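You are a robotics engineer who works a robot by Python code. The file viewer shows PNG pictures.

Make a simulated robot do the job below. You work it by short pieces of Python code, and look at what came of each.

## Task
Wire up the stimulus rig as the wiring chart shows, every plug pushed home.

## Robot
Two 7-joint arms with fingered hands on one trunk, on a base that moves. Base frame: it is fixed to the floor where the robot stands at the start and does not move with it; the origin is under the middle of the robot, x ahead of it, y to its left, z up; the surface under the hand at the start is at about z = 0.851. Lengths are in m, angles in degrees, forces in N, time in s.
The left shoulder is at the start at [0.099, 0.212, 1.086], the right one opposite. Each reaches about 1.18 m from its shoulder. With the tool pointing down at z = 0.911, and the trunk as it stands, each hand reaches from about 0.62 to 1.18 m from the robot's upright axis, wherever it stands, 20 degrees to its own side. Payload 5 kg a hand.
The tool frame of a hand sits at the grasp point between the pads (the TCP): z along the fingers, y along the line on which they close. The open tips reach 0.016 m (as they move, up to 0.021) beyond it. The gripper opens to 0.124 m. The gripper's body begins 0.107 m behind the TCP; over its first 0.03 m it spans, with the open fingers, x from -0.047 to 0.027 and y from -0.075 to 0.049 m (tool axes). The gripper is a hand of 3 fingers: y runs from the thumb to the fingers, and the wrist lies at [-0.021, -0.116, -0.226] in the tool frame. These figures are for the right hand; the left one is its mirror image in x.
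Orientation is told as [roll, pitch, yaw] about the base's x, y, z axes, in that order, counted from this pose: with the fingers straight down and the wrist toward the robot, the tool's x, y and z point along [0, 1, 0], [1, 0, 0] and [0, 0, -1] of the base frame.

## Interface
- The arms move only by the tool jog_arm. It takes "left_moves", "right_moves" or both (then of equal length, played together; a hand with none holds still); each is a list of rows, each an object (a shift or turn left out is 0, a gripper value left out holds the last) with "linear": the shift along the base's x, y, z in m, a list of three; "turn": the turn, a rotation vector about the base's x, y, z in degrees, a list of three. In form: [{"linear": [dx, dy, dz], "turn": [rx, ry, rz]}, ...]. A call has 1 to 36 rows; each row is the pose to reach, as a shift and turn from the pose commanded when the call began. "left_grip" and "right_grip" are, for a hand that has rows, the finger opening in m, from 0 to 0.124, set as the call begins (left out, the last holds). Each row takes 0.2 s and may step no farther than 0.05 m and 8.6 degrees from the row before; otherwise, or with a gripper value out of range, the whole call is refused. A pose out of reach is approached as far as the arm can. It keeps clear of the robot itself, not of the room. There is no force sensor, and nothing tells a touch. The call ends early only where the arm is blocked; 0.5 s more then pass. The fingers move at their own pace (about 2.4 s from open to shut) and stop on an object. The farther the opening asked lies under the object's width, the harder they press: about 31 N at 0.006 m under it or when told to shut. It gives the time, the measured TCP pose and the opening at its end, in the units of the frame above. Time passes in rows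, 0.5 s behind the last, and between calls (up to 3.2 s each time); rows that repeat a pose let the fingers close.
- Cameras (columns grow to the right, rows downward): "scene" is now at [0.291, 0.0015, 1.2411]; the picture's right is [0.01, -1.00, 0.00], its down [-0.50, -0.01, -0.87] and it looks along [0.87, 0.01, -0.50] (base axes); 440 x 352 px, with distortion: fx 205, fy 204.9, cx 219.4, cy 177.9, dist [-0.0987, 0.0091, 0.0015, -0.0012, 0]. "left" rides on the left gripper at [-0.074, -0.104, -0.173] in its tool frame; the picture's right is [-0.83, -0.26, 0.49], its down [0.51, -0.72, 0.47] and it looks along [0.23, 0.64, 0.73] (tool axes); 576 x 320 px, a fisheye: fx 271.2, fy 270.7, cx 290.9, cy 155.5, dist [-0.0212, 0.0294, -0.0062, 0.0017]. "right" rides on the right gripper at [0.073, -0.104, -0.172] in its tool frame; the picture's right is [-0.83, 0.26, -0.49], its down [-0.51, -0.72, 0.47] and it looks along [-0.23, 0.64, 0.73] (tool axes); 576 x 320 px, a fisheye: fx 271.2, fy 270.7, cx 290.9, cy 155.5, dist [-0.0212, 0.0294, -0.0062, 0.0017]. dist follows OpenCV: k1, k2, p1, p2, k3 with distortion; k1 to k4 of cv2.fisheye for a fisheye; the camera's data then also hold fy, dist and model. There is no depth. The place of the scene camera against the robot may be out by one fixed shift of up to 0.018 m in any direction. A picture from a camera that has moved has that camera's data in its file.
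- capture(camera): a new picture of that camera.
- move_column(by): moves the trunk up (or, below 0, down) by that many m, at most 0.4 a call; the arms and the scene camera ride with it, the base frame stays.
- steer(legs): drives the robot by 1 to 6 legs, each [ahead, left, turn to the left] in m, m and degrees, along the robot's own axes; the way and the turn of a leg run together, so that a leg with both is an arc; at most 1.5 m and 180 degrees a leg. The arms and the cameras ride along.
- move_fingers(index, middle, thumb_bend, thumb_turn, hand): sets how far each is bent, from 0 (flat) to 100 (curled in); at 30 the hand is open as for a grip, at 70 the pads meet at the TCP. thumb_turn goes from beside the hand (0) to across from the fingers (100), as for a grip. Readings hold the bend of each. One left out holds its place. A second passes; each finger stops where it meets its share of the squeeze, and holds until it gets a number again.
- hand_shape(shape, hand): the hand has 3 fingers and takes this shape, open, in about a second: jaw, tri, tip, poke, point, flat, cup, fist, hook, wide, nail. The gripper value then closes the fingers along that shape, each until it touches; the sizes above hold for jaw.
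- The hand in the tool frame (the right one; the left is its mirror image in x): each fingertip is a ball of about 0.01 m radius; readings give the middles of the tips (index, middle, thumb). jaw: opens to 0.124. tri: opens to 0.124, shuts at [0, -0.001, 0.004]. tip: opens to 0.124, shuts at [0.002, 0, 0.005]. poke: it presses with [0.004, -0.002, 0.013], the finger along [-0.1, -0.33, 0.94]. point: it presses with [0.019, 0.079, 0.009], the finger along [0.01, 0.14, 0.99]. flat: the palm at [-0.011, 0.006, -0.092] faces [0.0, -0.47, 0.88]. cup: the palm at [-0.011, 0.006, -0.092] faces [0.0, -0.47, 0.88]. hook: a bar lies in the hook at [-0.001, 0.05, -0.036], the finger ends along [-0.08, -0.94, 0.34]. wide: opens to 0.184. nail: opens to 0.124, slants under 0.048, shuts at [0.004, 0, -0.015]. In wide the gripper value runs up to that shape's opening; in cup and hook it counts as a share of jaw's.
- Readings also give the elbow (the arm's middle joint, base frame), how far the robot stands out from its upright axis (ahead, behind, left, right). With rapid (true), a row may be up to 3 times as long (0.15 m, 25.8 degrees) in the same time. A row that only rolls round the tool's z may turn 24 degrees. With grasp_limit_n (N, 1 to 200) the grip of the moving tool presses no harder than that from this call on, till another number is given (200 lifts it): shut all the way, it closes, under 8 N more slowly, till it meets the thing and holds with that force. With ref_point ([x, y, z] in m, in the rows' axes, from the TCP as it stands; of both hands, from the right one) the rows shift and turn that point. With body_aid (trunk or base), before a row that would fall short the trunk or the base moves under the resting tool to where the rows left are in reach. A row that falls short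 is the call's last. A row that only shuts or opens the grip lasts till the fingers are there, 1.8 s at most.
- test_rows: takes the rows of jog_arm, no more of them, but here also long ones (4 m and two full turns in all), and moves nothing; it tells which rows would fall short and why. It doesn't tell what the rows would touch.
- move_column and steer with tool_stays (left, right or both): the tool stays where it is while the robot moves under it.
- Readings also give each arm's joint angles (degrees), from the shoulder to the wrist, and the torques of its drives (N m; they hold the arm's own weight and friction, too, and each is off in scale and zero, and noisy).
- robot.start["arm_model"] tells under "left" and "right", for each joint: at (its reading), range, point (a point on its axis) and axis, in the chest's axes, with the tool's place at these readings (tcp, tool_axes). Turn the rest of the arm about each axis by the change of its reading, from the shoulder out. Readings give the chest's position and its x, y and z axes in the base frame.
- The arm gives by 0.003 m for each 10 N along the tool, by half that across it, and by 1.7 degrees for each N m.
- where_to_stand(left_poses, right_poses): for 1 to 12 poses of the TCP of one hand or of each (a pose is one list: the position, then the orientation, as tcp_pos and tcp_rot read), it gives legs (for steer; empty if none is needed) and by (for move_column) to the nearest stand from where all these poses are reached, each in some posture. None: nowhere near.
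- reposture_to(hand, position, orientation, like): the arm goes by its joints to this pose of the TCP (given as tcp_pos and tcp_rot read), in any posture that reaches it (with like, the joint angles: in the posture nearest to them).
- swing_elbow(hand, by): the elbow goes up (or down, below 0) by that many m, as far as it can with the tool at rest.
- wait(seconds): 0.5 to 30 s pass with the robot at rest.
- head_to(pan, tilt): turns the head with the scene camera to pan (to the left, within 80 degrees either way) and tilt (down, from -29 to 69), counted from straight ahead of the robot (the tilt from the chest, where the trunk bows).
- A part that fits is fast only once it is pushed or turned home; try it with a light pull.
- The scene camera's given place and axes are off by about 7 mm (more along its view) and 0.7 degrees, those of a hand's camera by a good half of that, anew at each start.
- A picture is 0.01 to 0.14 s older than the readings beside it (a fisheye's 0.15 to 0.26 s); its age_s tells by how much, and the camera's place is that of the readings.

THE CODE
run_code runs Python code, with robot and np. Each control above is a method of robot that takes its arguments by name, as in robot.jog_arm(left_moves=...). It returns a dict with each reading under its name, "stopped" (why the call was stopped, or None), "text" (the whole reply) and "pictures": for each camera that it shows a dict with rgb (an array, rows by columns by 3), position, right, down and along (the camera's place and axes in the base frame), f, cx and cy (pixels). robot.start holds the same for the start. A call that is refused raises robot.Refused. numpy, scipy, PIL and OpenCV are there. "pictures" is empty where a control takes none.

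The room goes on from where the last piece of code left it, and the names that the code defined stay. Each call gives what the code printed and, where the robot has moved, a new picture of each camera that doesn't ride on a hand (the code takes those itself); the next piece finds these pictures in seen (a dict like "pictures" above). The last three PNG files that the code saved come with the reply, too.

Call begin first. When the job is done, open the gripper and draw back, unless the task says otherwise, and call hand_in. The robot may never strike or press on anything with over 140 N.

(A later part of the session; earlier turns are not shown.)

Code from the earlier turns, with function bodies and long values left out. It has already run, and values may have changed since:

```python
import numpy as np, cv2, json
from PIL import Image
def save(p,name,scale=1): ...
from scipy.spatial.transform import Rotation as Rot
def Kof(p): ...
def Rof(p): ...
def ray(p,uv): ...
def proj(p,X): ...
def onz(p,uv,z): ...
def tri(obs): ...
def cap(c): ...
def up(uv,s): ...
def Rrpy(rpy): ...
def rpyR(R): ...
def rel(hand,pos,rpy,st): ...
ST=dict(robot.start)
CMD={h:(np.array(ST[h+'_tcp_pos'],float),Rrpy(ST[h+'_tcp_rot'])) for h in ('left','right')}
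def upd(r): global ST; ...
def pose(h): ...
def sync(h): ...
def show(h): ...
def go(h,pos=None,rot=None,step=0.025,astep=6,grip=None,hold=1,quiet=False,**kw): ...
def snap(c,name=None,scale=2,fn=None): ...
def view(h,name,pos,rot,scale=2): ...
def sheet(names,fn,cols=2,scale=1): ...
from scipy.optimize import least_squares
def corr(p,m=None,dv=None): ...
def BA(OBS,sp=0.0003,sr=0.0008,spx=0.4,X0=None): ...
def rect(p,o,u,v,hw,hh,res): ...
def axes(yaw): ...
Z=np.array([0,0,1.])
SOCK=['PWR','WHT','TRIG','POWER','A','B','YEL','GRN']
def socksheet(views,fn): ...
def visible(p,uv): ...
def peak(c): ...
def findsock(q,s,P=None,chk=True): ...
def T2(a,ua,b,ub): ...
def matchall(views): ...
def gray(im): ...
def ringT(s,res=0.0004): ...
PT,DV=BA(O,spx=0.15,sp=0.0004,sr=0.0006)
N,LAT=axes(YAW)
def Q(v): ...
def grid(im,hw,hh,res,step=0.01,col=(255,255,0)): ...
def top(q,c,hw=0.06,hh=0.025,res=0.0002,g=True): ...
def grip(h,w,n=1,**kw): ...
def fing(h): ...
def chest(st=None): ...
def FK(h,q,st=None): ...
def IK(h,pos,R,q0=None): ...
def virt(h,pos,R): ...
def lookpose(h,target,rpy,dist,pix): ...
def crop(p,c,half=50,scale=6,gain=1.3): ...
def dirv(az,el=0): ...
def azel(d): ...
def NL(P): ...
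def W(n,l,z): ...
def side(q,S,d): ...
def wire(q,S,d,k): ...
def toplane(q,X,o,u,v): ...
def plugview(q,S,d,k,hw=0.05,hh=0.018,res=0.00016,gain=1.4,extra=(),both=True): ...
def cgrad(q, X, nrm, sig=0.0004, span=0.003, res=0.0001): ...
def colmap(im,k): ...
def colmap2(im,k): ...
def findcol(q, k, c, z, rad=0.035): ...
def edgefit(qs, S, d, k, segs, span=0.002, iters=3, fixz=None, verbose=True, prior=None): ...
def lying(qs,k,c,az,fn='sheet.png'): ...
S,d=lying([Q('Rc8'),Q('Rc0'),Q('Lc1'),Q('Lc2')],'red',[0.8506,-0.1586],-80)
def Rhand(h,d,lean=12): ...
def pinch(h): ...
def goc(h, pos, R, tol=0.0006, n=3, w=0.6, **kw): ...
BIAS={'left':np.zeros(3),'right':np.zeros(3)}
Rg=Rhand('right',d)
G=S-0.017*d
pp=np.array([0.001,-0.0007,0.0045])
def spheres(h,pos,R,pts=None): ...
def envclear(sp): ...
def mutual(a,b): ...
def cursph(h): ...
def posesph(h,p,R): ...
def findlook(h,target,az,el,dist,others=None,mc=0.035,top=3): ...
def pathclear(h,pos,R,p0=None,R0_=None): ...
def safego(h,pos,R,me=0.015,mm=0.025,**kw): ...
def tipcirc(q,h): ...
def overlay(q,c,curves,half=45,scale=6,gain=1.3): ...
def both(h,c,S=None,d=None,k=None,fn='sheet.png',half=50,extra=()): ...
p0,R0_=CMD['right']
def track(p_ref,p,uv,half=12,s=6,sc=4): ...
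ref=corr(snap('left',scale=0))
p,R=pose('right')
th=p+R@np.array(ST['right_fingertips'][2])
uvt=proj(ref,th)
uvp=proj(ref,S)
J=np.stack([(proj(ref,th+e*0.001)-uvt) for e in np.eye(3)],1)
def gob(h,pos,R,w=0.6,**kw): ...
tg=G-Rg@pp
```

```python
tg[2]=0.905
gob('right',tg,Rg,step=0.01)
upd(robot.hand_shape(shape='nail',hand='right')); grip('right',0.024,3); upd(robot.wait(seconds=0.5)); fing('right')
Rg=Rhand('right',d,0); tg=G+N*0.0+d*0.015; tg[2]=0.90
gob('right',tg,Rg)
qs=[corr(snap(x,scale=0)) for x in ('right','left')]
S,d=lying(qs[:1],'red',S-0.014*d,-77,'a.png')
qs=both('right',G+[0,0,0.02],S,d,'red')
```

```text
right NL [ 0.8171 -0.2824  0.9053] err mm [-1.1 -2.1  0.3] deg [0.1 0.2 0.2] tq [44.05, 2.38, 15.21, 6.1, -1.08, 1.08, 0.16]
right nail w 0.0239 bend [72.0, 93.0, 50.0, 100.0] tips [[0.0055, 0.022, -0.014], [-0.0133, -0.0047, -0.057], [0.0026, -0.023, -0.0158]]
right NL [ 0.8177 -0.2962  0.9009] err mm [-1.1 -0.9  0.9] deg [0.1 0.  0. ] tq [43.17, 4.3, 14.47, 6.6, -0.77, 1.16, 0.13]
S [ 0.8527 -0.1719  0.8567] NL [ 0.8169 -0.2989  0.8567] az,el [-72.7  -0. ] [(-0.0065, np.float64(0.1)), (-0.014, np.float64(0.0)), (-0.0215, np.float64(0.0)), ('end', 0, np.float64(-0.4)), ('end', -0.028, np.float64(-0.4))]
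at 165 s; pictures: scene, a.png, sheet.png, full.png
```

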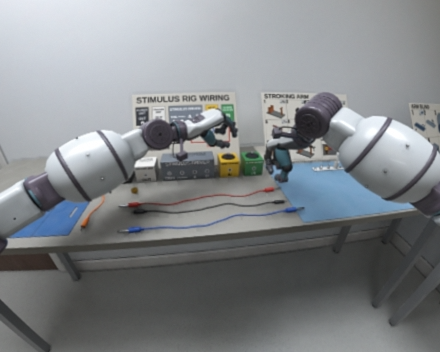

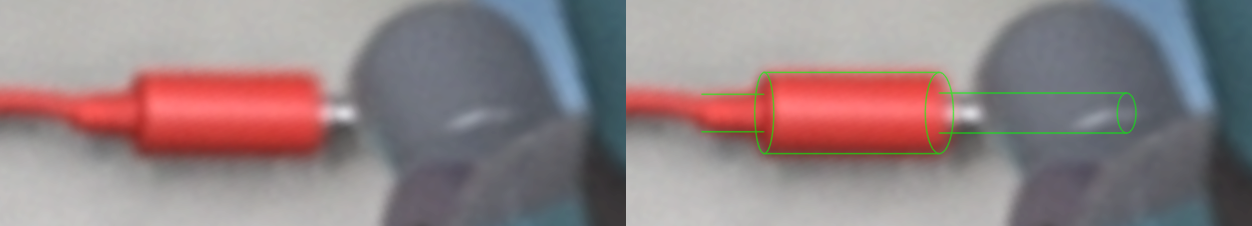

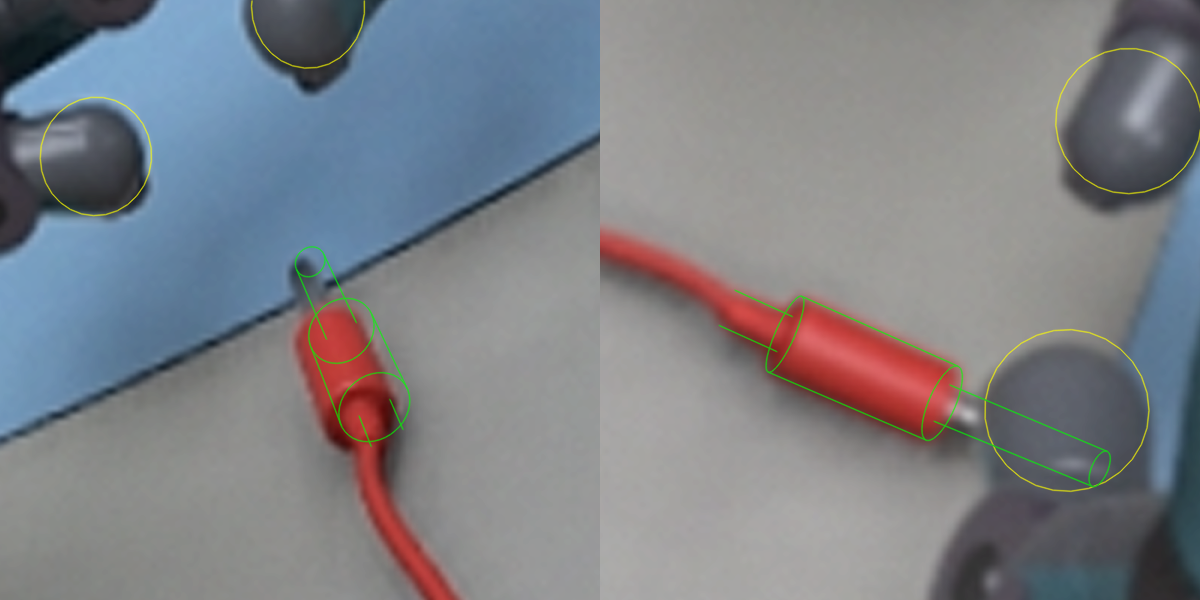

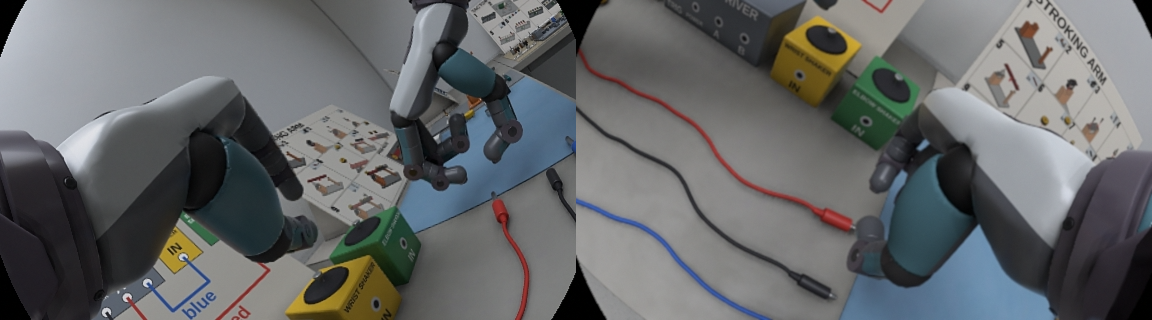

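```python
def reg(p,socks=SOCK,verbose=True):
    q=corr(p); obs=[]
    for s in socks:
        v=PT[s]-q['position']
        if v@N/np.linalg.norm(v)<0.22: continue
        X=findsock(q,s)
        if X is not None: obs.append((s,proj(q,X)))
    if not obs:
        if verbose: print(p['hand'],'no sockets seen')
        return q
    P=np.array([PT[s] for s,_ in obs]);uv=np.array([u for _,u in obs])
    f=lambda x: np.r_[((proj(corr(p,None,x),P).reshape(-1,2)-uv)/0.12).ravel(),x[:3]/0.0006,x[3:]/0.0012]
    x=least_squares(f,np.zeros(6),x_scale=0.001,loss='soft_l1',f_scale=2).x
    if verbose: print(p['hand'],'reg',[s for s,_ in obs],np.round(x[:3]*1000,1),np.round(np.degrees(x[3:]),2),'res',np.round(f(x)[:-6]*0.12,2))
    return corr(p,None,x)
def both(h,c,S=None,d=None,k=None,fn='sheet.png',half=50,extra=(),socks=SOCK):
    qs=[reg(snap(x,scale=0),socks) for x in ('left','right')]
    Image.fromarray(np.hstack([overlay(q,c,[(tipcirc(q,h),(255,255,0)),(extra,(255,0,255))]+([(wire(q,S,d,k),(0,255,0))] if S is not None else []),half) for q in qs])).save(fn)
    Image.fromarray(np.hstack([q['rgb'] for q in qs])).save('full.png')
    return qs
ppn={'right':np.array([0.004,-0.0005,-0.0148]),'left':np.array([-0.004,-0.0005,-0.0148])}
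def Rpick(h,d,lean=0,skew=4.5,tilt=2.5):
    sg=1 if h=='right' else -1
    return Rhand(h,dirv(azel(d)[0]-sg*skew),lean)@Rot.from_euler('x',-tilt,degrees=True).as_matrix()
Rg=Rpick('right',d); G=S-0.018*d+N*0.0007
def tcpfor(h,P,R): return P-R@ppn[h]
for z in (0.875,0.864,0.861,0.8595):
    gob('right',tcpfor('right',np.r_[G[:2],z],Rg),Rg,step=0.008)
fing('right')
qs=both('right',G+[0,0,0.008],S,d,'red')
```

```text
right NL [ 0.8156 -0.2843  0.8594] err mm [-0.9  0.6 -0.8] deg [-0.   0.2  0.2] tq [42.76, 4.66, 16.05, 6.81, -1.0, 1.25, 0.08]
right NL [ 0.8154 -0.2835  0.8504] err mm [-1.2  1.4  1.2] deg [-0.   0.2  0.2] tq [41.55, 6.78, 14.2, 6.39, -0.58, 1.18, 0.12]
right NL [ 0.8153 -0.2845  0.8464] err mm [-1.1  0.4  0.2] deg [-0.   0.2  0.2] tq [42.04, 5.05, 15.51, 7.16, -0.67, 1.22, 0.15]
right NL [ 0.8165 -0.2856  0.8447] err mm [ 0.2 -0.5 -0. ] deg [-0.   0.2  0.2] tq [43.2, 5.43, 14.41, 6.64, -0.86, 1.0, 0.06]
right nail w 0.0239 bend [72.0, 93.0, 50.0, 100.0] tips [[0.0055, 0.022, -0.014], [-0.0133, -0.0047, -0.057], [0.0026, -0.023, -0.0158]]
left reg ['GRN'] [-0.5  0.2 -1.2] [ 0.02  0.01 -0.01] res [0.03 0.03]
right reg ['YEL', 'GRN'] [-0.3 -0.4 -0.1] [-0.01 -0.    0.  ] res [-0.03  0.01  0.04  0.01]
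at 171 s; pictures: scene, sheet.png, full.png
```

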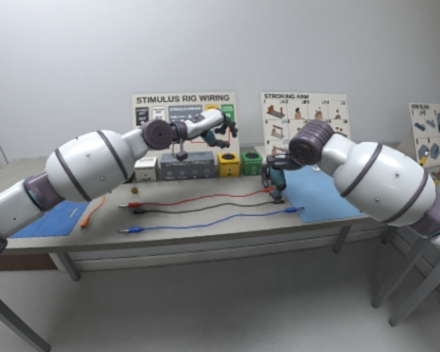

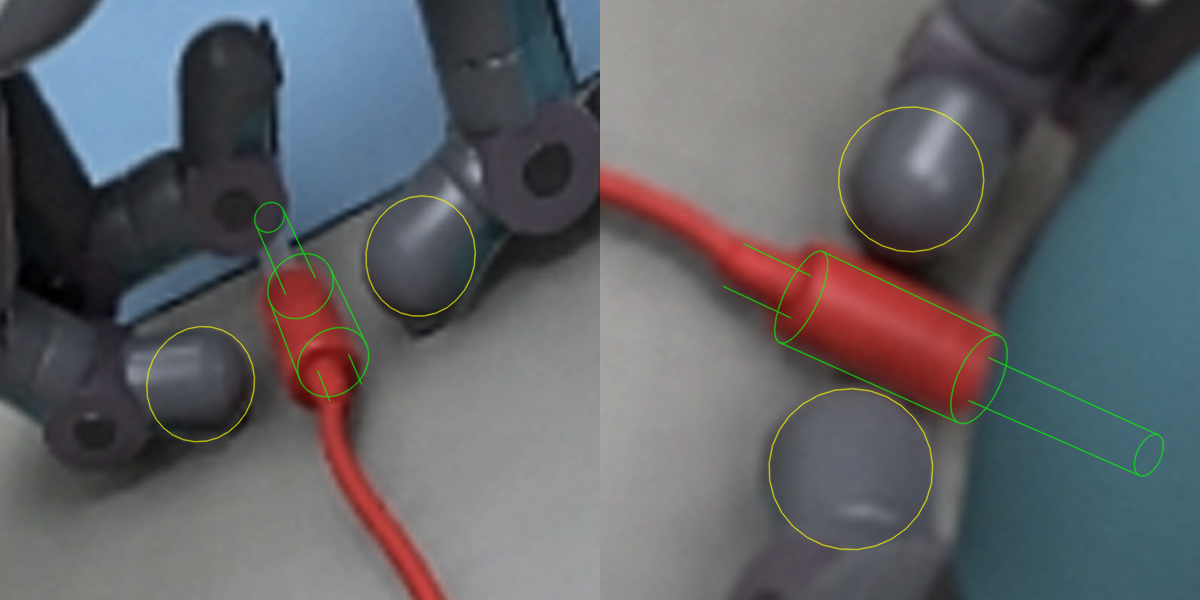

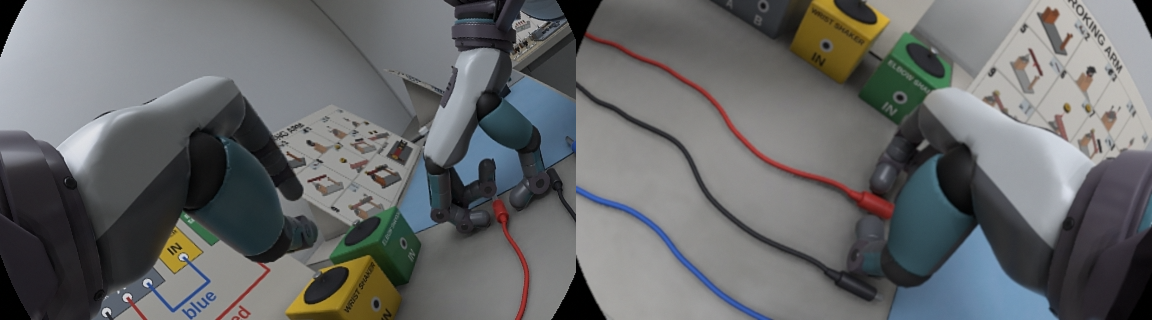

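```python
for z in (0.8585,0.8575,0.8565):
    gob('right',tcpfor('right',np.r_[G[:2],z],Rg),Rg,step=0.008); fing('right')
qs=both('right',G+[0,0,0.008],S,d,'red')
```

```text
right NL [ 0.8162 -0.2854  0.8444] err mm [-0.1 -0.4  0.7] deg [0.1 0.2 0.2] tq [40.31, 5.75, 13.82, 7.13, -0.68, 1.12, -0.22]
right nail w 0.024 bend [72.0, 93.0, 50.0, 100.0] tips [[0.0055, 0.022, -0.014], [-0.0133, -0.0047, -0.057], [0.0027, -0.0241, -0.0168]]
right NL [ 0.8159 -0.2861  0.8445] err mm [-0.3 -1.1  1.8] deg [-0.   0.2  0.1] tq [39.26, 6.9, 11.92, 5.09, -0.51, 1.04, 0.07]
right nail w 0.0245 bend [72.0, 93.0, 50.0, 100.0] tips [[0.0052, 0.0218, -0.0151], [-0.0133, -0.0047, -0.057], [0.0027, -0.0241, -0.0168]]
right NL [ 0.8155 -0.2864  0.8449] err mm [-0.7 -1.5  3.2] deg [0.1 0.2 0.1] tq [35.75, 5.12, 10.41, 6.99, -0.56, 0.68, -0.03]
right nail w 0.0246 bend [72.0, 93.0, 50.0, 100.0] tips [[0.0043, 0.0217, -0.0143], [-0.0133, -0.0047, -0.057], [0.0028, -0.0224, -0.0167]]
left reg ['GRN'] [-0.5  0.1 -1.2] [ 0.02  0.02 -0.01] res [0.04 0.03]
right reg ['YEL', 'GRN'] [0.5 0.6 0.1] [-0.02 -0.    0.01] res [ 0.02  0.05 -0.02 -0.08]
at 174 s; pictures: scene, sheet.png, full.png
```

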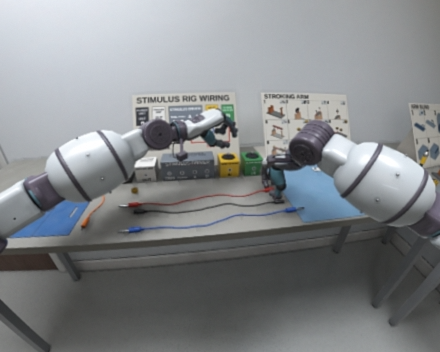

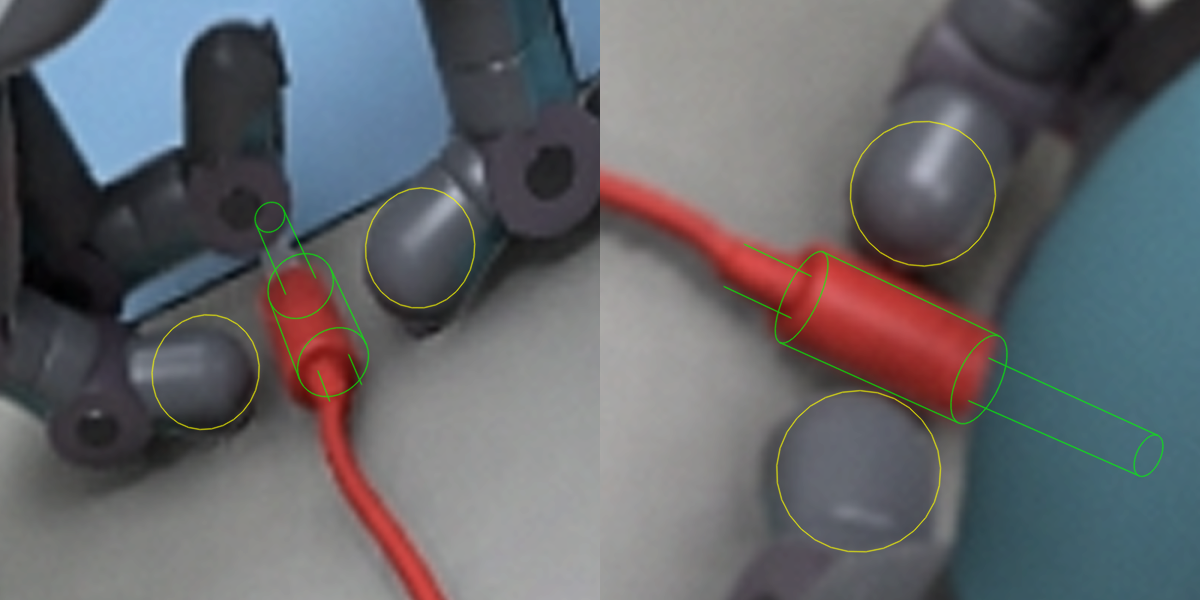

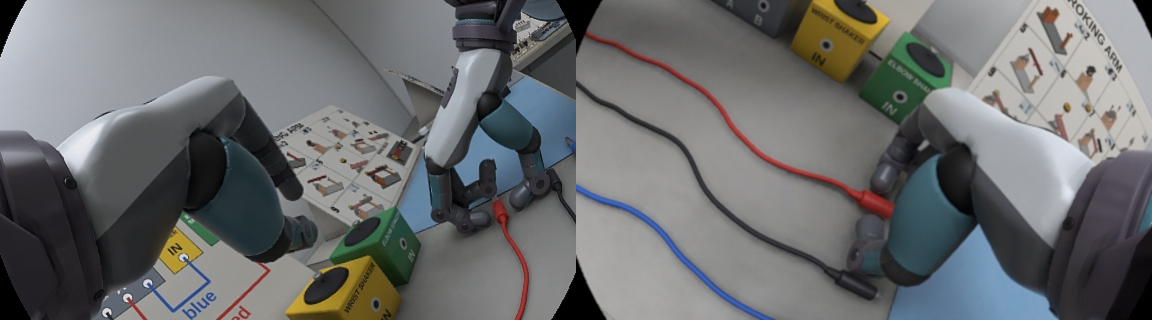

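```python
gob('right',tcpfor('right',np.r_[G[:2],0.8583],Rg),Rg,step=0.008)
grip('right',0.0,2,grasp_limit_n=5); upd(robot.wait(seconds=1)); fing('right')
qs0=both('right',G+[0,0,0.008],S,d,'red',fn='a.png')
gob('right',tcpfor('right',np.r_[G[:2],0.882],Rg),Rg,step=0.006); fing('right')
qs=both('right',G+[0,0,0.03],S+[0,0,0.0227],d,'red')
```

```text
right NL [ 0.8156 -0.2865  0.845 ] err mm [-0.6 -1.5  1.5] deg [0.1 0.2 0.2] tq [38.24, 4.66, 12.87, 7.63, -0.32, 0.79, 0.08]
right nail w 0.0089 bend [74.0, 98.0, 50.0, 100.0] tips [[0.006, 0.0121, -0.0143], [-0.0129, -0.0055, -0.067], [0.0031, -0.0165, -0.0175]]
left reg ['GRN'] [-0.5  0.1 -1.2] [ 0.02  0.01 -0.01] res [0.04 0.03]
right reg ['YEL', 'GRN'] [-0.4 -0.1 -0.4] [-0.01  0.01  0.01] res [-0.02  0.    0.01  0.01]
right NL [ 0.8174 -0.285   0.8671] err mm [ 1.   0.2 -0.1] deg [-0.   0.2  0.1] tq [44.03, 5.03, 14.51, 5.75, -0.69, 1.36, 0.08]
right nail w 0.0083 bend [74.0, 99.0, 50.0, 100.0] tips [[0.006, 0.0121, -0.0143], [-0.0133, -0.0036, -0.0684], [0.0031, -0.0165, -0.0175]]
left reg ['GRN'] [-0.6  0.1 -1. ] [ 0.02  0.02 -0.01] res [0.04 0.02]
right reg ['B', 'YEL', 'GRN'] [-0.   0.3  0.4] [ 0.01 -0.01  0.01] res [-0.01 -0.06 -0.01  0.07  0.02 -0.04]
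at 180 s; pictures: scene, a.png, sheet.png, full.png
```

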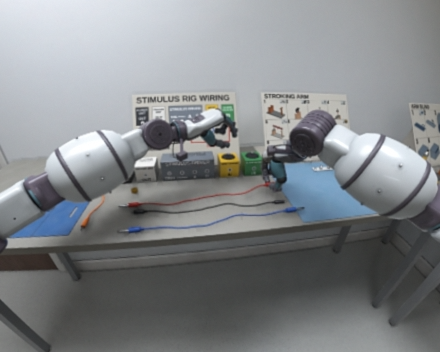

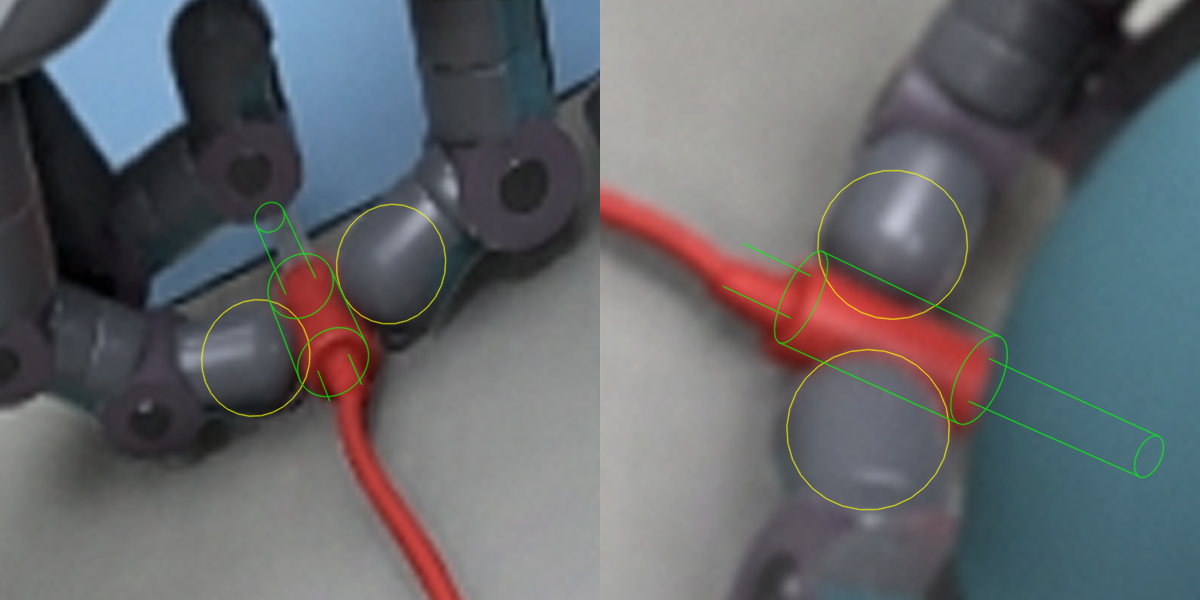

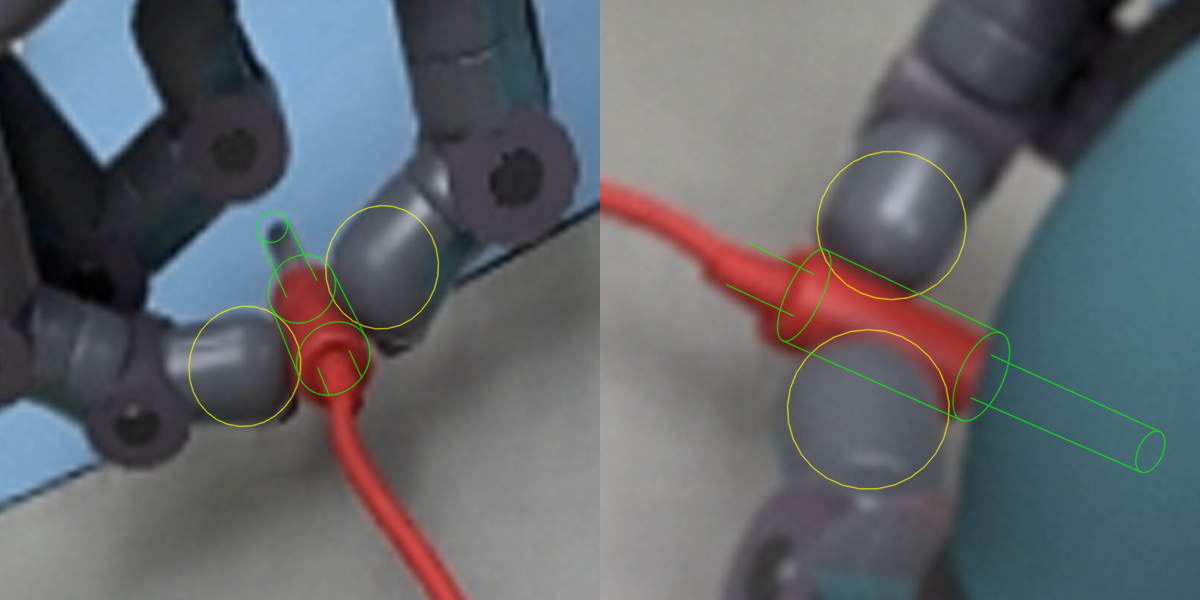

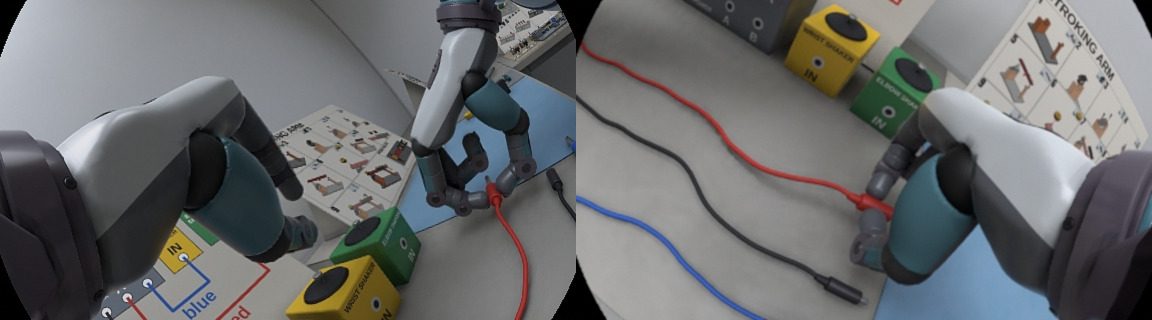

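```python
gob('right',tcpfor('right',np.r_[G[:2],0.865],Rg),Rg,step=0.006); fing('right')
ims=[]
for F in (5,10,16):
    grip('right',0.0,2,grasp_limit_n=F); upd(robot.wait(seconds=1.5)); fing('right')
    qs=[corr(snap(x,scale=0)) for x in ('left','right')]
    ims.append(np.vstack([crop(q,G+[0,0,0.008],32,6) for q in qs]))
Image.fromarray(np.hstack(ims)).save('sheet.png')
```

```text
right NL [ 0.8169 -0.2833  0.8491] err mm [ 0.3  1.8 -1.1] deg [-0.   0.2  0.1] tq [42.11, 5.44, 14.6, 6.75, -0.79, 1.4, 0.15]
right nail w 0.0083 bend [74.0, 99.0, 50.0, 100.0] tips [[0.006, 0.0121, -0.0143], [-0.0133, -0.0036, -0.0684], [0.0031, -0.0165, -0.0175]]
right nail w 0.0083 bend [74.0, 99.0, 50.0, 100.0] tips [[0.006, 0.0121, -0.0143], [-0.0133, -0.0036, -0.0684], [0.0031, -0.0165, -0.0175]]
right nail w 0.0064 bend [75.0, 100.0, 50.0, 100.0] tips [[0.0062, 0.0114, -0.0142], [-0.0132, -0.0029, -0.0713], [0.0031, -0.0165, -0.0175]]
right nail w 0.0059 bend [75.0, 100.0, 50.0, 100.0] tips [[0.0062, 0.0111, -0.0148], [-0.0132, -0.0029, -0.0713], [0.0032, -0.0161, -0.0162]]
at 187 s; pictures: scene, sheet.png
```

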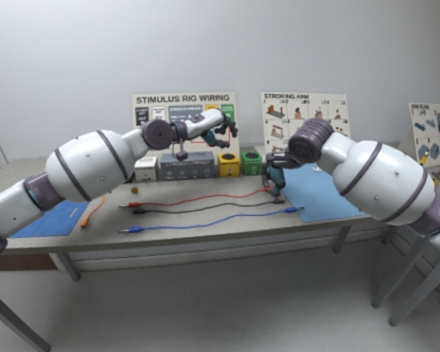

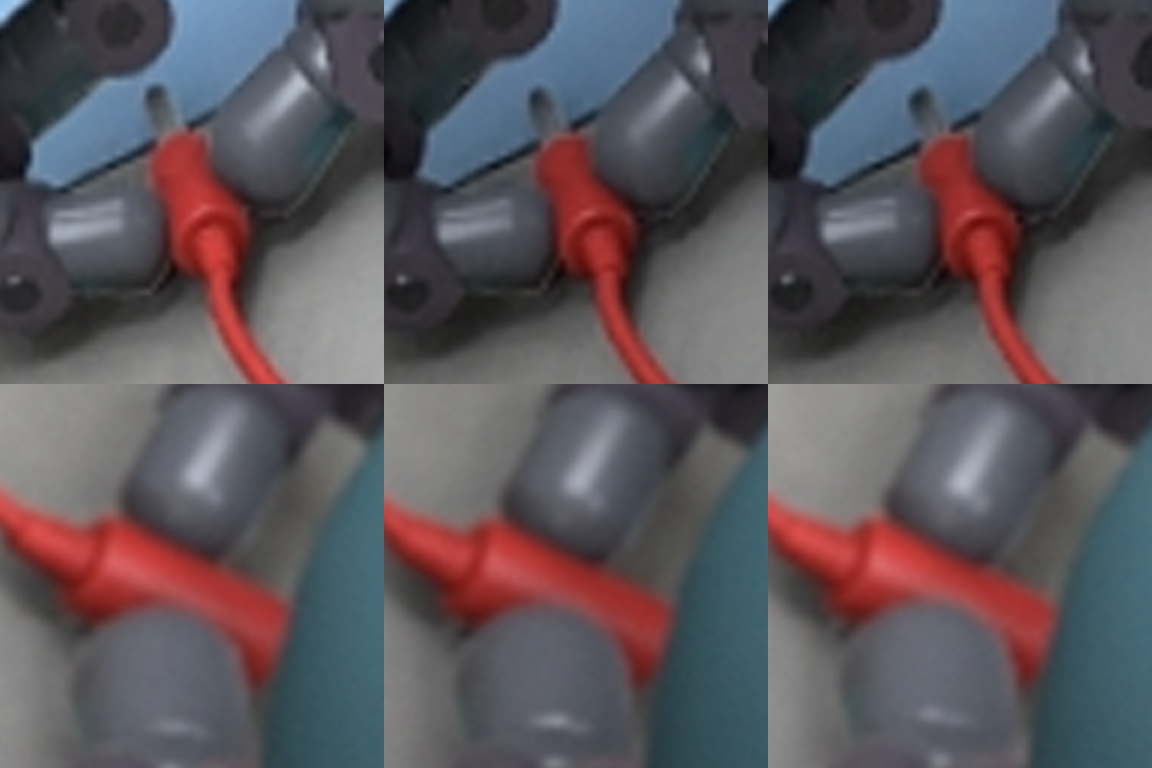

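```python
safego('left',[1.03,-0.025,0.992],[10,-50,-60])
gob('right',tcpfor('right',np.r_[G[:2],0.886],Rg),Rg,step=0.008)
Ri=Rpick('right',N)
Pp=PT['GRN']-N*(0.048+0.025)+Z*0.003
print(pathclear('right',tcpfor('right',Pp,Ri),Ri))
gob('right',tcpfor('right',Pp,Ri),Ri,astep=5,w=1.0); fing('right'); show('right')
Sg=Pp+N*0.019-Z*0.003
qs=both('right',Sg+N*0.01,Sg,N,'red',half=60)
```

```text
left pos [1.0318, -0.0253, 0.991] rot [9.8, -50.2, -60.0] w 0.0193 q [104.6, 26.0, -54.8, 70.0, 108.4, -25.3, -50.3] t 188.8
   err mm [ 1.8 -0.3 -1. ] deg [-0.24  0.01 -0.15]
right NL [ 0.8175 -0.2835  0.8709] err mm [ 0.9  1.7 -0.3] deg [-0.   0.2  0.1] tq [41.78, 3.59, 15.61, 5.3, -0.79, 1.32, 0.01]
[-0.013   0.1065 -0.    ]
right NL [ 0.8566 -0.2607  0.8676] err mm [ 1.6 -1.2 -1.1] deg [-0.  0.  0.] tq [53.14, 3.09, 12.41, 8.84, 0.86, 0.8, -0.1]
right nail w 0.0059 bend [75.0, 100.0, 50.0, 100.0] tips [[0.0062, 0.0111, -0.0148], [-0.0132, -0.0029, -0.0713], [0.0032, -0.0161, -0.0162]]
right pos [0.8862, -0.1281, 0.8676] rot [0.0, -2.5, 94.2] w 0.0059 q [108.8, 28.6, -53.9, 64.2, 99.2, -89.4, -62.1] t 195.4
left reg ['YEL', 'GRN'] [-0.7  1.1 -0.1] [-0.02  0.01 -0.03] res [ 0.02  0.1  -0.01 -0.11]
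right no sockets seen
at 195 s; pictures: scene, sheet.png, full.png
```

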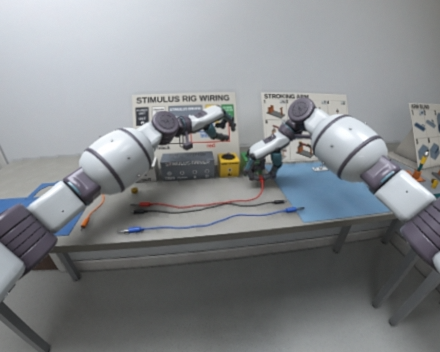

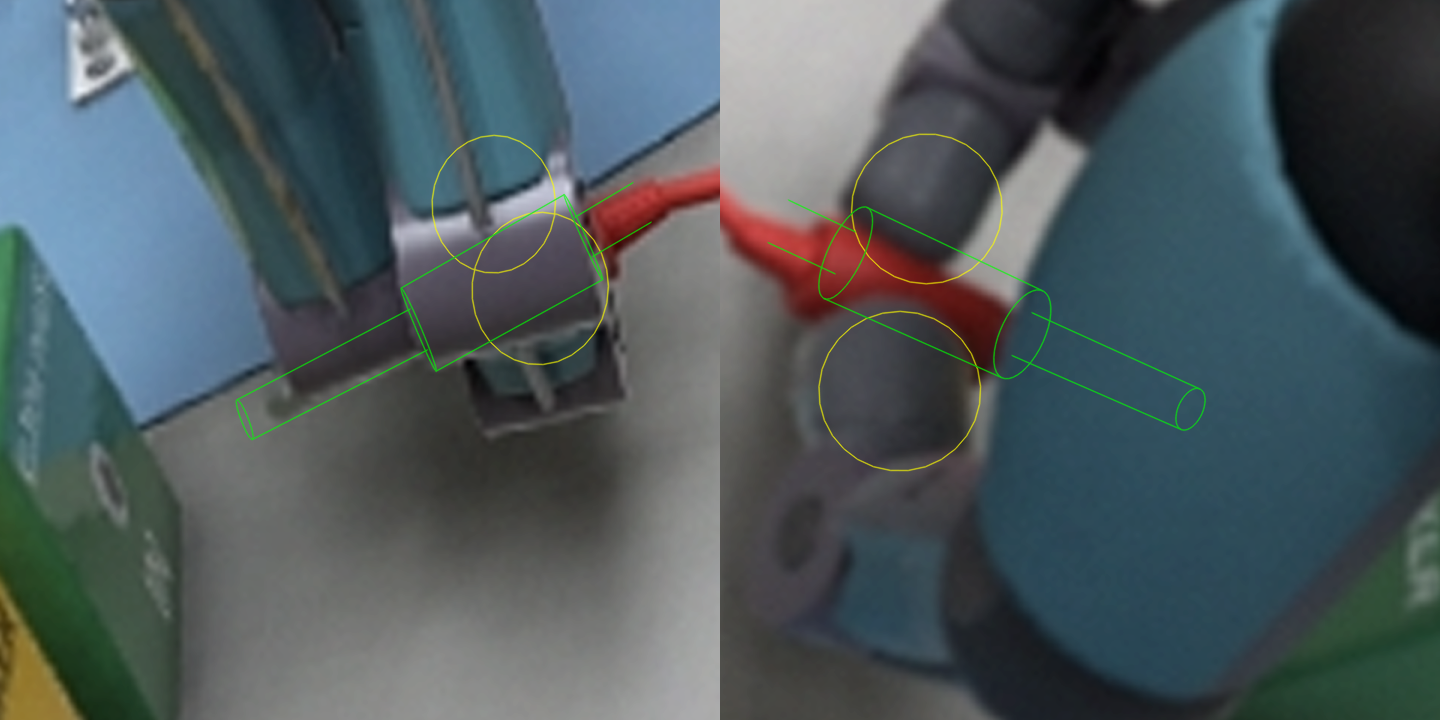

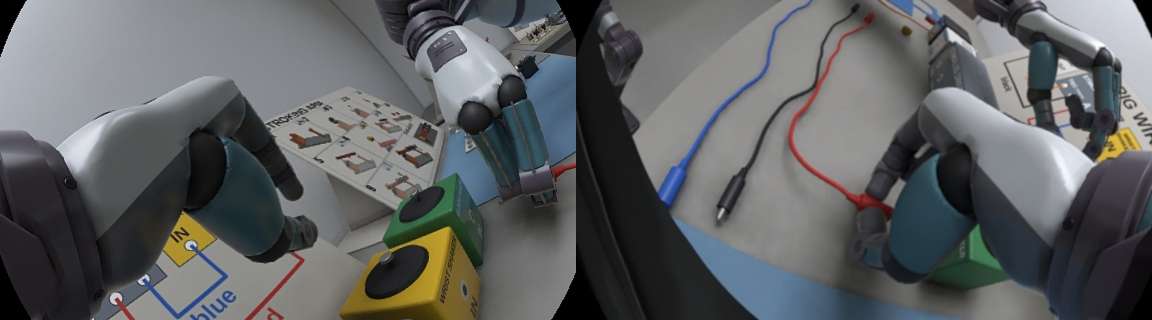

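```python
go('left',CMD['left'][0]-N*0.03)
G=W(0.835,-0.26,0.8583)
gob('right',tcpfor('right',G+Z*0.01,Ri),Ri,step=0.008)
gob('right',tcpfor('right',G+Z*0.0005,Ri),Ri,step=0.004)
grip('right',0.022,3); upd(robot.wait(seconds=0.5)); fing('right')
gob('right',tcpfor('right',G+Z*0.035,Ri),Ri,step=0.006)
Rl=Rpick('right',N,28)
gob('right',tcpfor('right',G+Z*0.035,Rl),Rl); show('right')
qs=both('right',G+N*0.01+Z*0.012,G+N*0.017-Z*0.0016,N,'red',half=60)
```

```text
left pos [0.9995, -0.0311, 0.9901] rot [10.1, -50.2, -59.9] w 0.0193 q [104.8, 29.9, -58.6, 77.6, 103.2, -20.9, -41.4] t 196.2
   err mm [-0.8 -1.6 -1.9] deg [-0.14 -0.16  0.18]
right NL [ 0.8399 -0.2593  0.8536] err mm [ 0.9 -0.   0.1] deg [-0.   0.1 -0.1] tq [52.03, 3.72, 11.08, 8.87, 0.98, 0.65, -0.05]
right NL [ 0.8405 -0.259   0.8456] err mm [1.4 0.4 1.6] deg [-0.  -0.  -0.1] tq [48.14, 3.23, 10.8, 8.56, 0.82, 0.93, -0.02]
right nail w 0.0128 bend [74.0, 98.0, 50.0, 100.0] tips [[0.006, 0.0148, -0.0152], [-0.013, -0.0041, -0.0659], [0.0022, -0.0173, -0.0168]]
right NL [ 0.8377 -0.2599  0.878 ] err mm [-1.2 -0.9 -0.5] deg [-0.   0.1 -0.1] tq [51.23, 3.17, 13.73, 7.81, 1.05, 0.82, 0.01]
right NL [ 0.8448 -0.2577  0.8825] err mm [-1.   1.9  0.4] deg [0.1 0.1 0. ] tq [44.85, 4.44, 15.04, 8.01, 0.48, 1.32, 0.18]
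right pos [0.8741, -0.1269, 0.8825] rot [-27.9, -2.3, 95.4] w 0.019 q [101.0, 40.2, -51.1, 90.0, 89.2, -67.7, -65.1] t 206.3
left reg ['GRN'] [-1.1 -0.2 -0.6] [ 0.01  0.01 -0.01] res [0.04 0.01]
right reg ['TRIG'] [ 0.2 -0.   0.1] [ 0.01 -0.   -0.01] res [0.01 0.01]
at 206 s; pictures: scene, sheet.png, full.png
```

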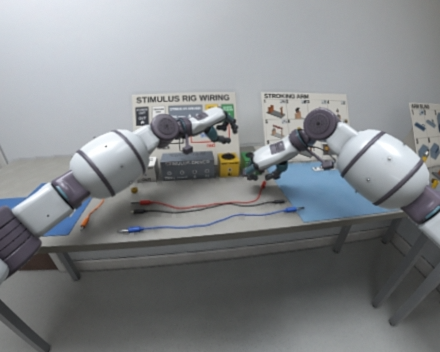

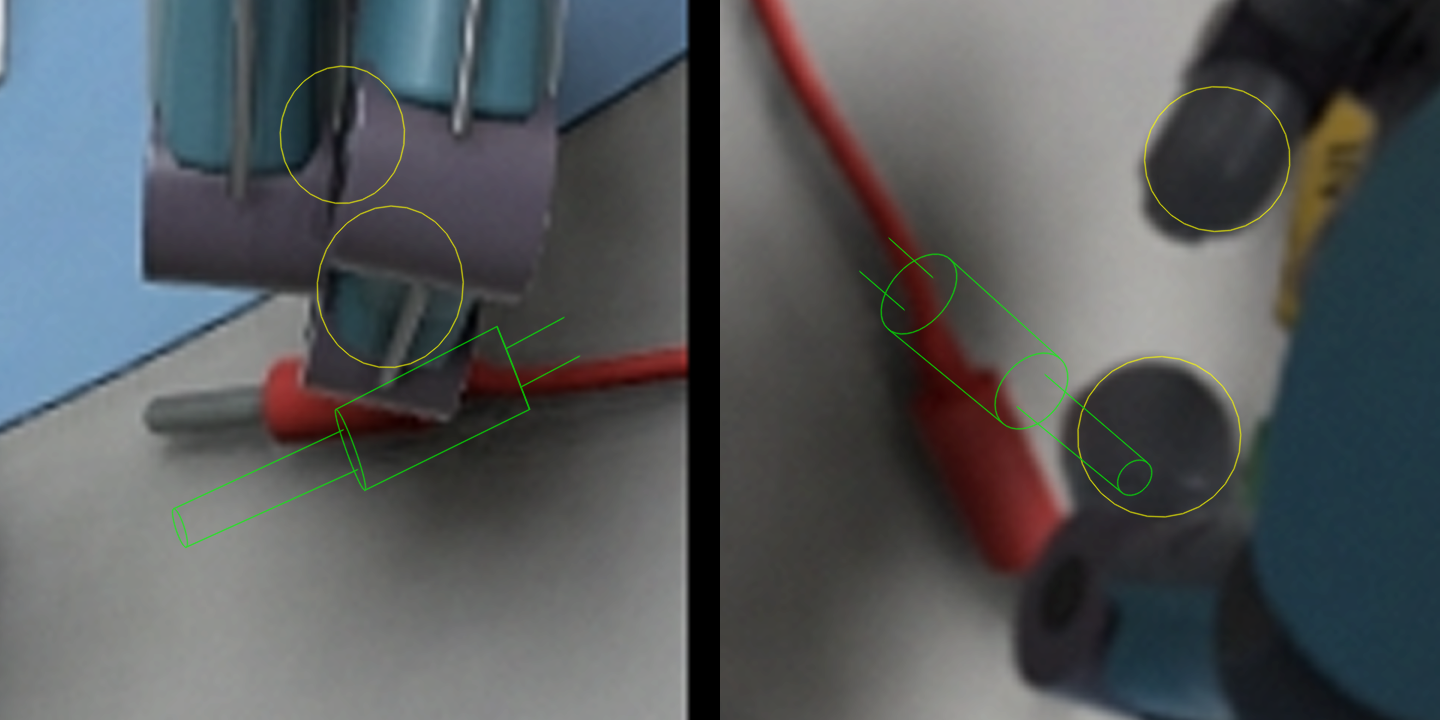

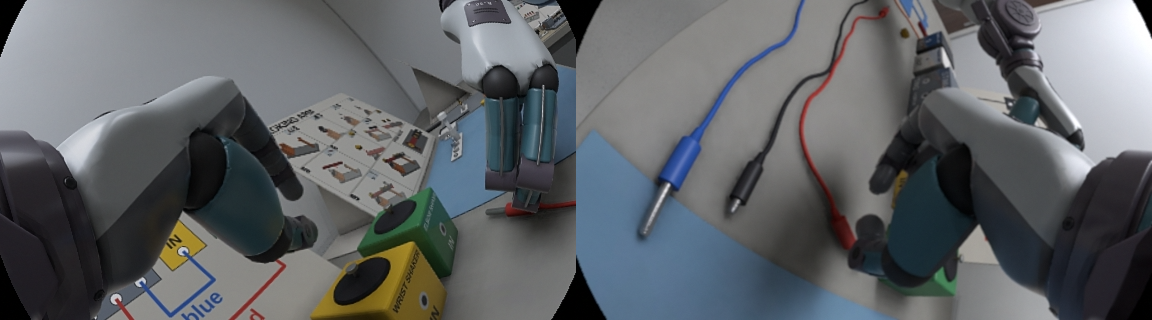

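```python
grip('right',0.03,3)
gob('right',tcpfor('right',G+Z*0.07-LAT*0.03+N*0.015,Ri),Ri); grip('right',0.024,3); upd(robot.wait(seconds=0.6)); fing('right')
qs=[reg(snap(x,scale=0)) for x in ('right','left')]
Image.fromarray(np.hstack([q['rgb'] for q in qs[::-1]])).save('full.png')
S,d=lying(qs,'red',G-LAT*0.015+N*0.01,-10,'a.png')
```

```text
right NL [ 0.854  -0.2884  0.9133] err mm [-0.2  0.8 -0.2] deg [-0.   0.1  0.2] tq [51.63, 1.57, 12.72, 8.55, 1.12, 0.73, -0.05]
right nail w 0.0237 bend [72.0, 93.0, 50.0, 100.0] tips [[0.0054, 0.0217, -0.0134], [-0.0126, -0.0032, -0.0569], [0.0031, -0.0235, -0.0173]]
right no sockets seen
left reg ['GRN'] [-1.  -0.1 -0.7] [ 0.01  0.01 -0.01] res [0.04 0.01]
S [ 0.8938 -0.1483  0.8567] NL [ 0.8611 -0.2818  0.8567] az,el [-22.1   0. ] [(-0.0065, np.float64(0.5)), (-0.014, np.float64(0.4)), (-0.0215, np.float64(0.6)), ('end', 0, np.float64(-0.8)), ('end', -0.028, np.float64(0.7)), (-0.0065, np.float64(-0.5)), (-0.014, np.float64(-0.5)), (-0.0215, np.float64(-0.4)), ('end', 0, np.float64(0.4)), ('end', -0.028, np.float64(-1.4))]
at 211 s; pictures: scene, full.png, a.png
```

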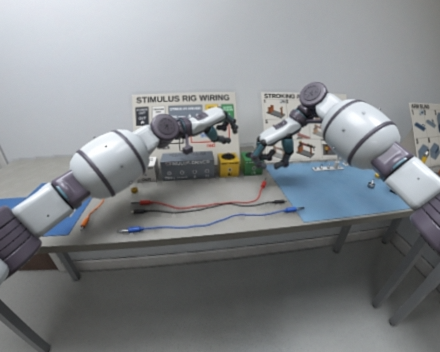

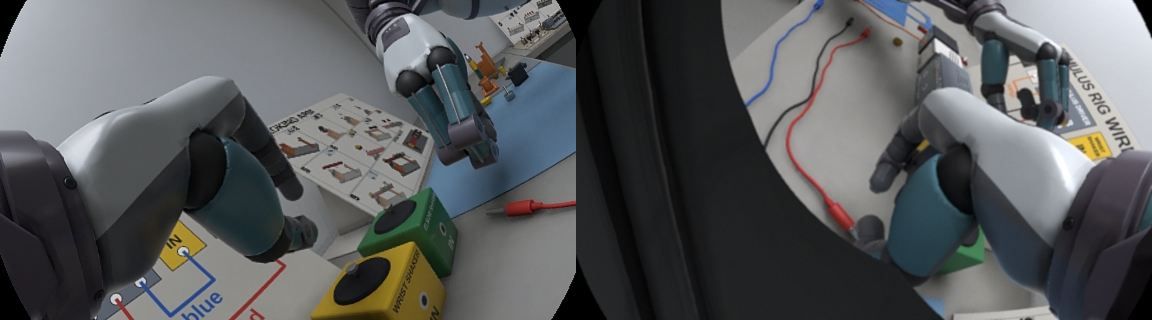

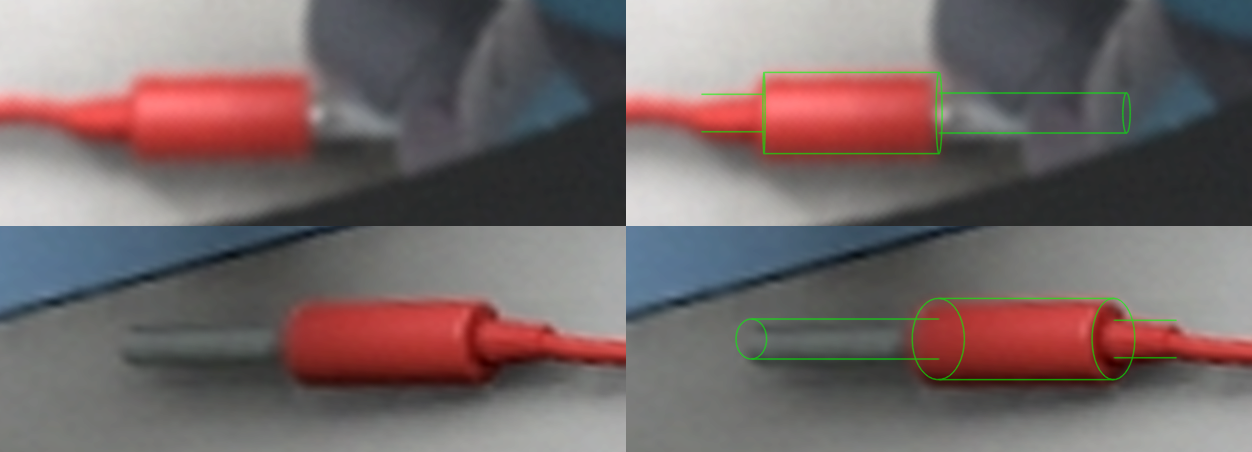

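```python
Rg=Rpick('right',d,28); G=S-0.0185*d
gob('right',tcpfor('right',np.r_[G[:2],0.90],Rg),Rg)
for z in (0.875,0.864,0.861,0.8595,0.8583):
    gob('right',tcpfor('right',np.r_[G[:2],z],Rg),Rg,step=0.008)
fing('right')
qs=both('right',G+[0,0,0.008],S,d,'red')
```

```text
right NL [ 0.8547 -0.2767  0.8893] err mm [0.2 0.8 0.5] deg [ 0.1 -0.1  0.2] tq [44.65, 4.32, 15.43, 5.88, -0.21, 1.4, 0.11]
right NL [ 0.8535 -0.2771  0.8634] err mm [-0.9  0.2 -0.4] deg [-0.  -0.1  0.2] tq [43.11, 5.58, 15.79, 6.55, -0.41, 1.42, 0.24]
right NL [ 0.8554 -0.2766  0.8534] err mm [0.9 1.  0.6] deg [ 0.1 -0.1  0.2] tq [43.39, 4.55, 15.29, 6.91, -0.21, 1.48, 0.06]
right NL [ 0.8535 -0.2775  0.8513] err mm [-0.8 -0.2  1.5] deg [ 0.1 -0.   0.2] tq [43.75, 5.97, 15.1, 5.98, -0.34, 1.54, 0.13]
right NL [ 0.854  -0.2782  0.8507] err mm [-0.2 -0.8  2.4] deg [ 0.1 -0.   0.2] tq [40.32, 5.77, 13.91, 6.66, -0.12, 1.32, 0.16]
right NL [ 0.854  -0.278   0.8506] err mm [-0.3 -0.6  3.5] deg [ 0.1 -0.1  0. ] tq [40.55, 4.94, 13.21, 6.75, -0.3, 1.11, -0.02]
right nail w 0.0241 bend [72.0, 93.0, 50.0, 100.0] tips [[0.005, 0.0217, -0.0138], [-0.0126, -0.0032, -0.0569], [0.0024, -0.0239, -0.0156]]
left reg ['GRN'] [-1.  -0.  -0.8] [ 0.01  0.01 -0.01] res [0.04 0.01]
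right reg ['A', 'B'] [ 0.1 -0.2 -0.1] [ 0.    0.   -0.01] res [ 0.01 -0.02 -0.01  0.03]
at 220 s; pictures: scene, sheet.png, full.png
```

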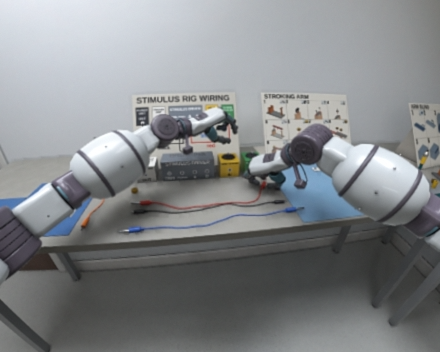

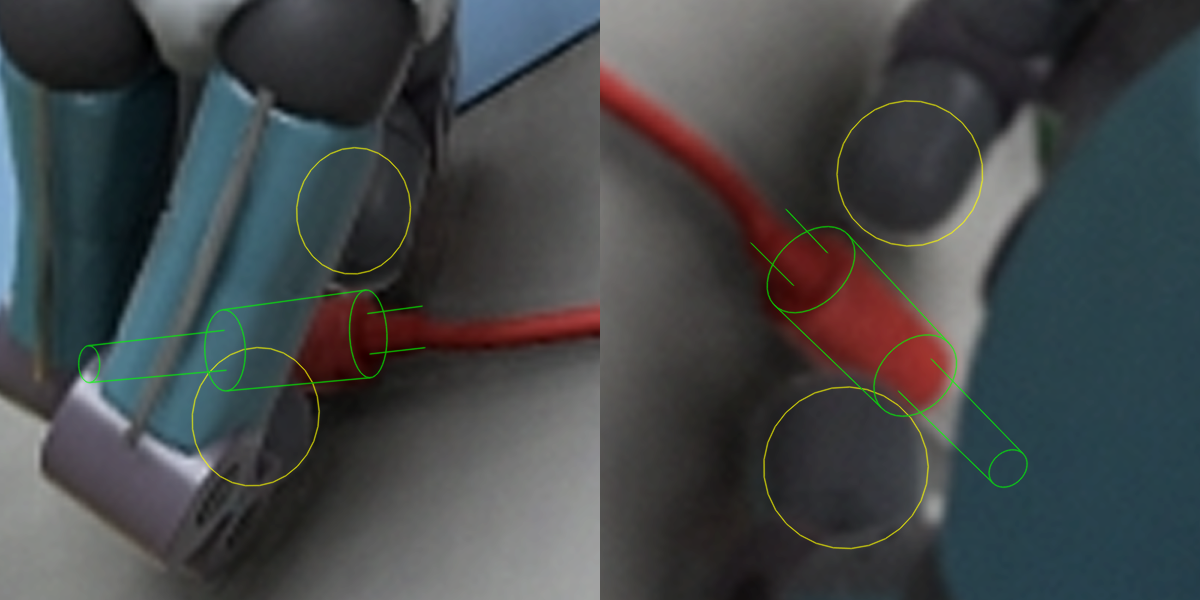

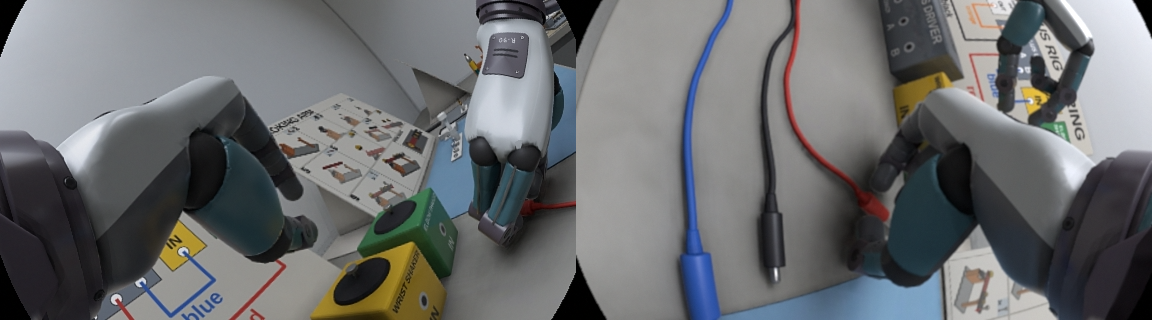

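```python
gob('right',tcpfor('right',np.r_[G[:2],0.860],Rg),Rg,step=0.008)
grip('right',0.0,2,grasp_limit_n=5); upd(robot.wait(seconds=1)); fing('right')
qs0=both('right',G+[0,0,0.008],S,d,'red',fn='a.png')
gob('right',tcpfor('right',np.r_[G[:2],0.875],Rg),Rg,step=0.005); fing('right')
qs=both('right',G+[0,0,0.02],S+[0,0,0.013],d,'red')
```

```text
right NL [ 0.8544 -0.276   0.8506] err mm [-0.2  1.4  1.8] deg [-0.  -0.1  0.1] tq [41.25, 6.43, 14.51, 6.68, -0.25, 1.57, 0.18]
right nail w 0.0071 bend [74.0, 99.0, 50.0, 100.0] tips [[0.0069, 0.0124, -0.0134], [-0.0119, -0.0036, -0.0696], [0.003, -0.0171, -0.0155]]
left reg ['GRN'] [-1.  -0.1 -0.8] [ 0.01  0.01 -0.01] res [0.04 0.01]
right reg ['A', 'B'] [-0.2  0.3  0.8] [ 0.03 -0.01  0.02] res [-0.02 -0.06  0.04  0.03]
right NL [ 0.8549 -0.2781  0.8641] err mm [ 0.6 -0.6  0.3] deg [-0.  -0.1  0.1] tq [44.49, 6.42, 14.99, 6.45, -0.3, 1.53, 0.2]
right nail w 0.0063 bend [74.0, 97.0, 50.0, 100.0] tips [[0.0069, 0.0124, -0.0134], [-0.0124, -0.0042, -0.0649], [0.003, -0.0171, -0.0155]]
left reg ['GRN'] [-1.  -0.1 -0.8] [ 0.01  0.01 -0.01] res [0.04 0.01]
right reg ['A', 'B'] [0.1 0.1 0.8] [ 0.03 -0.01 -0.  ] res [-0.01 -0.03  0.05  0.01]
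at 226 s; pictures: scene, a.png, sheet.png, full.png
```

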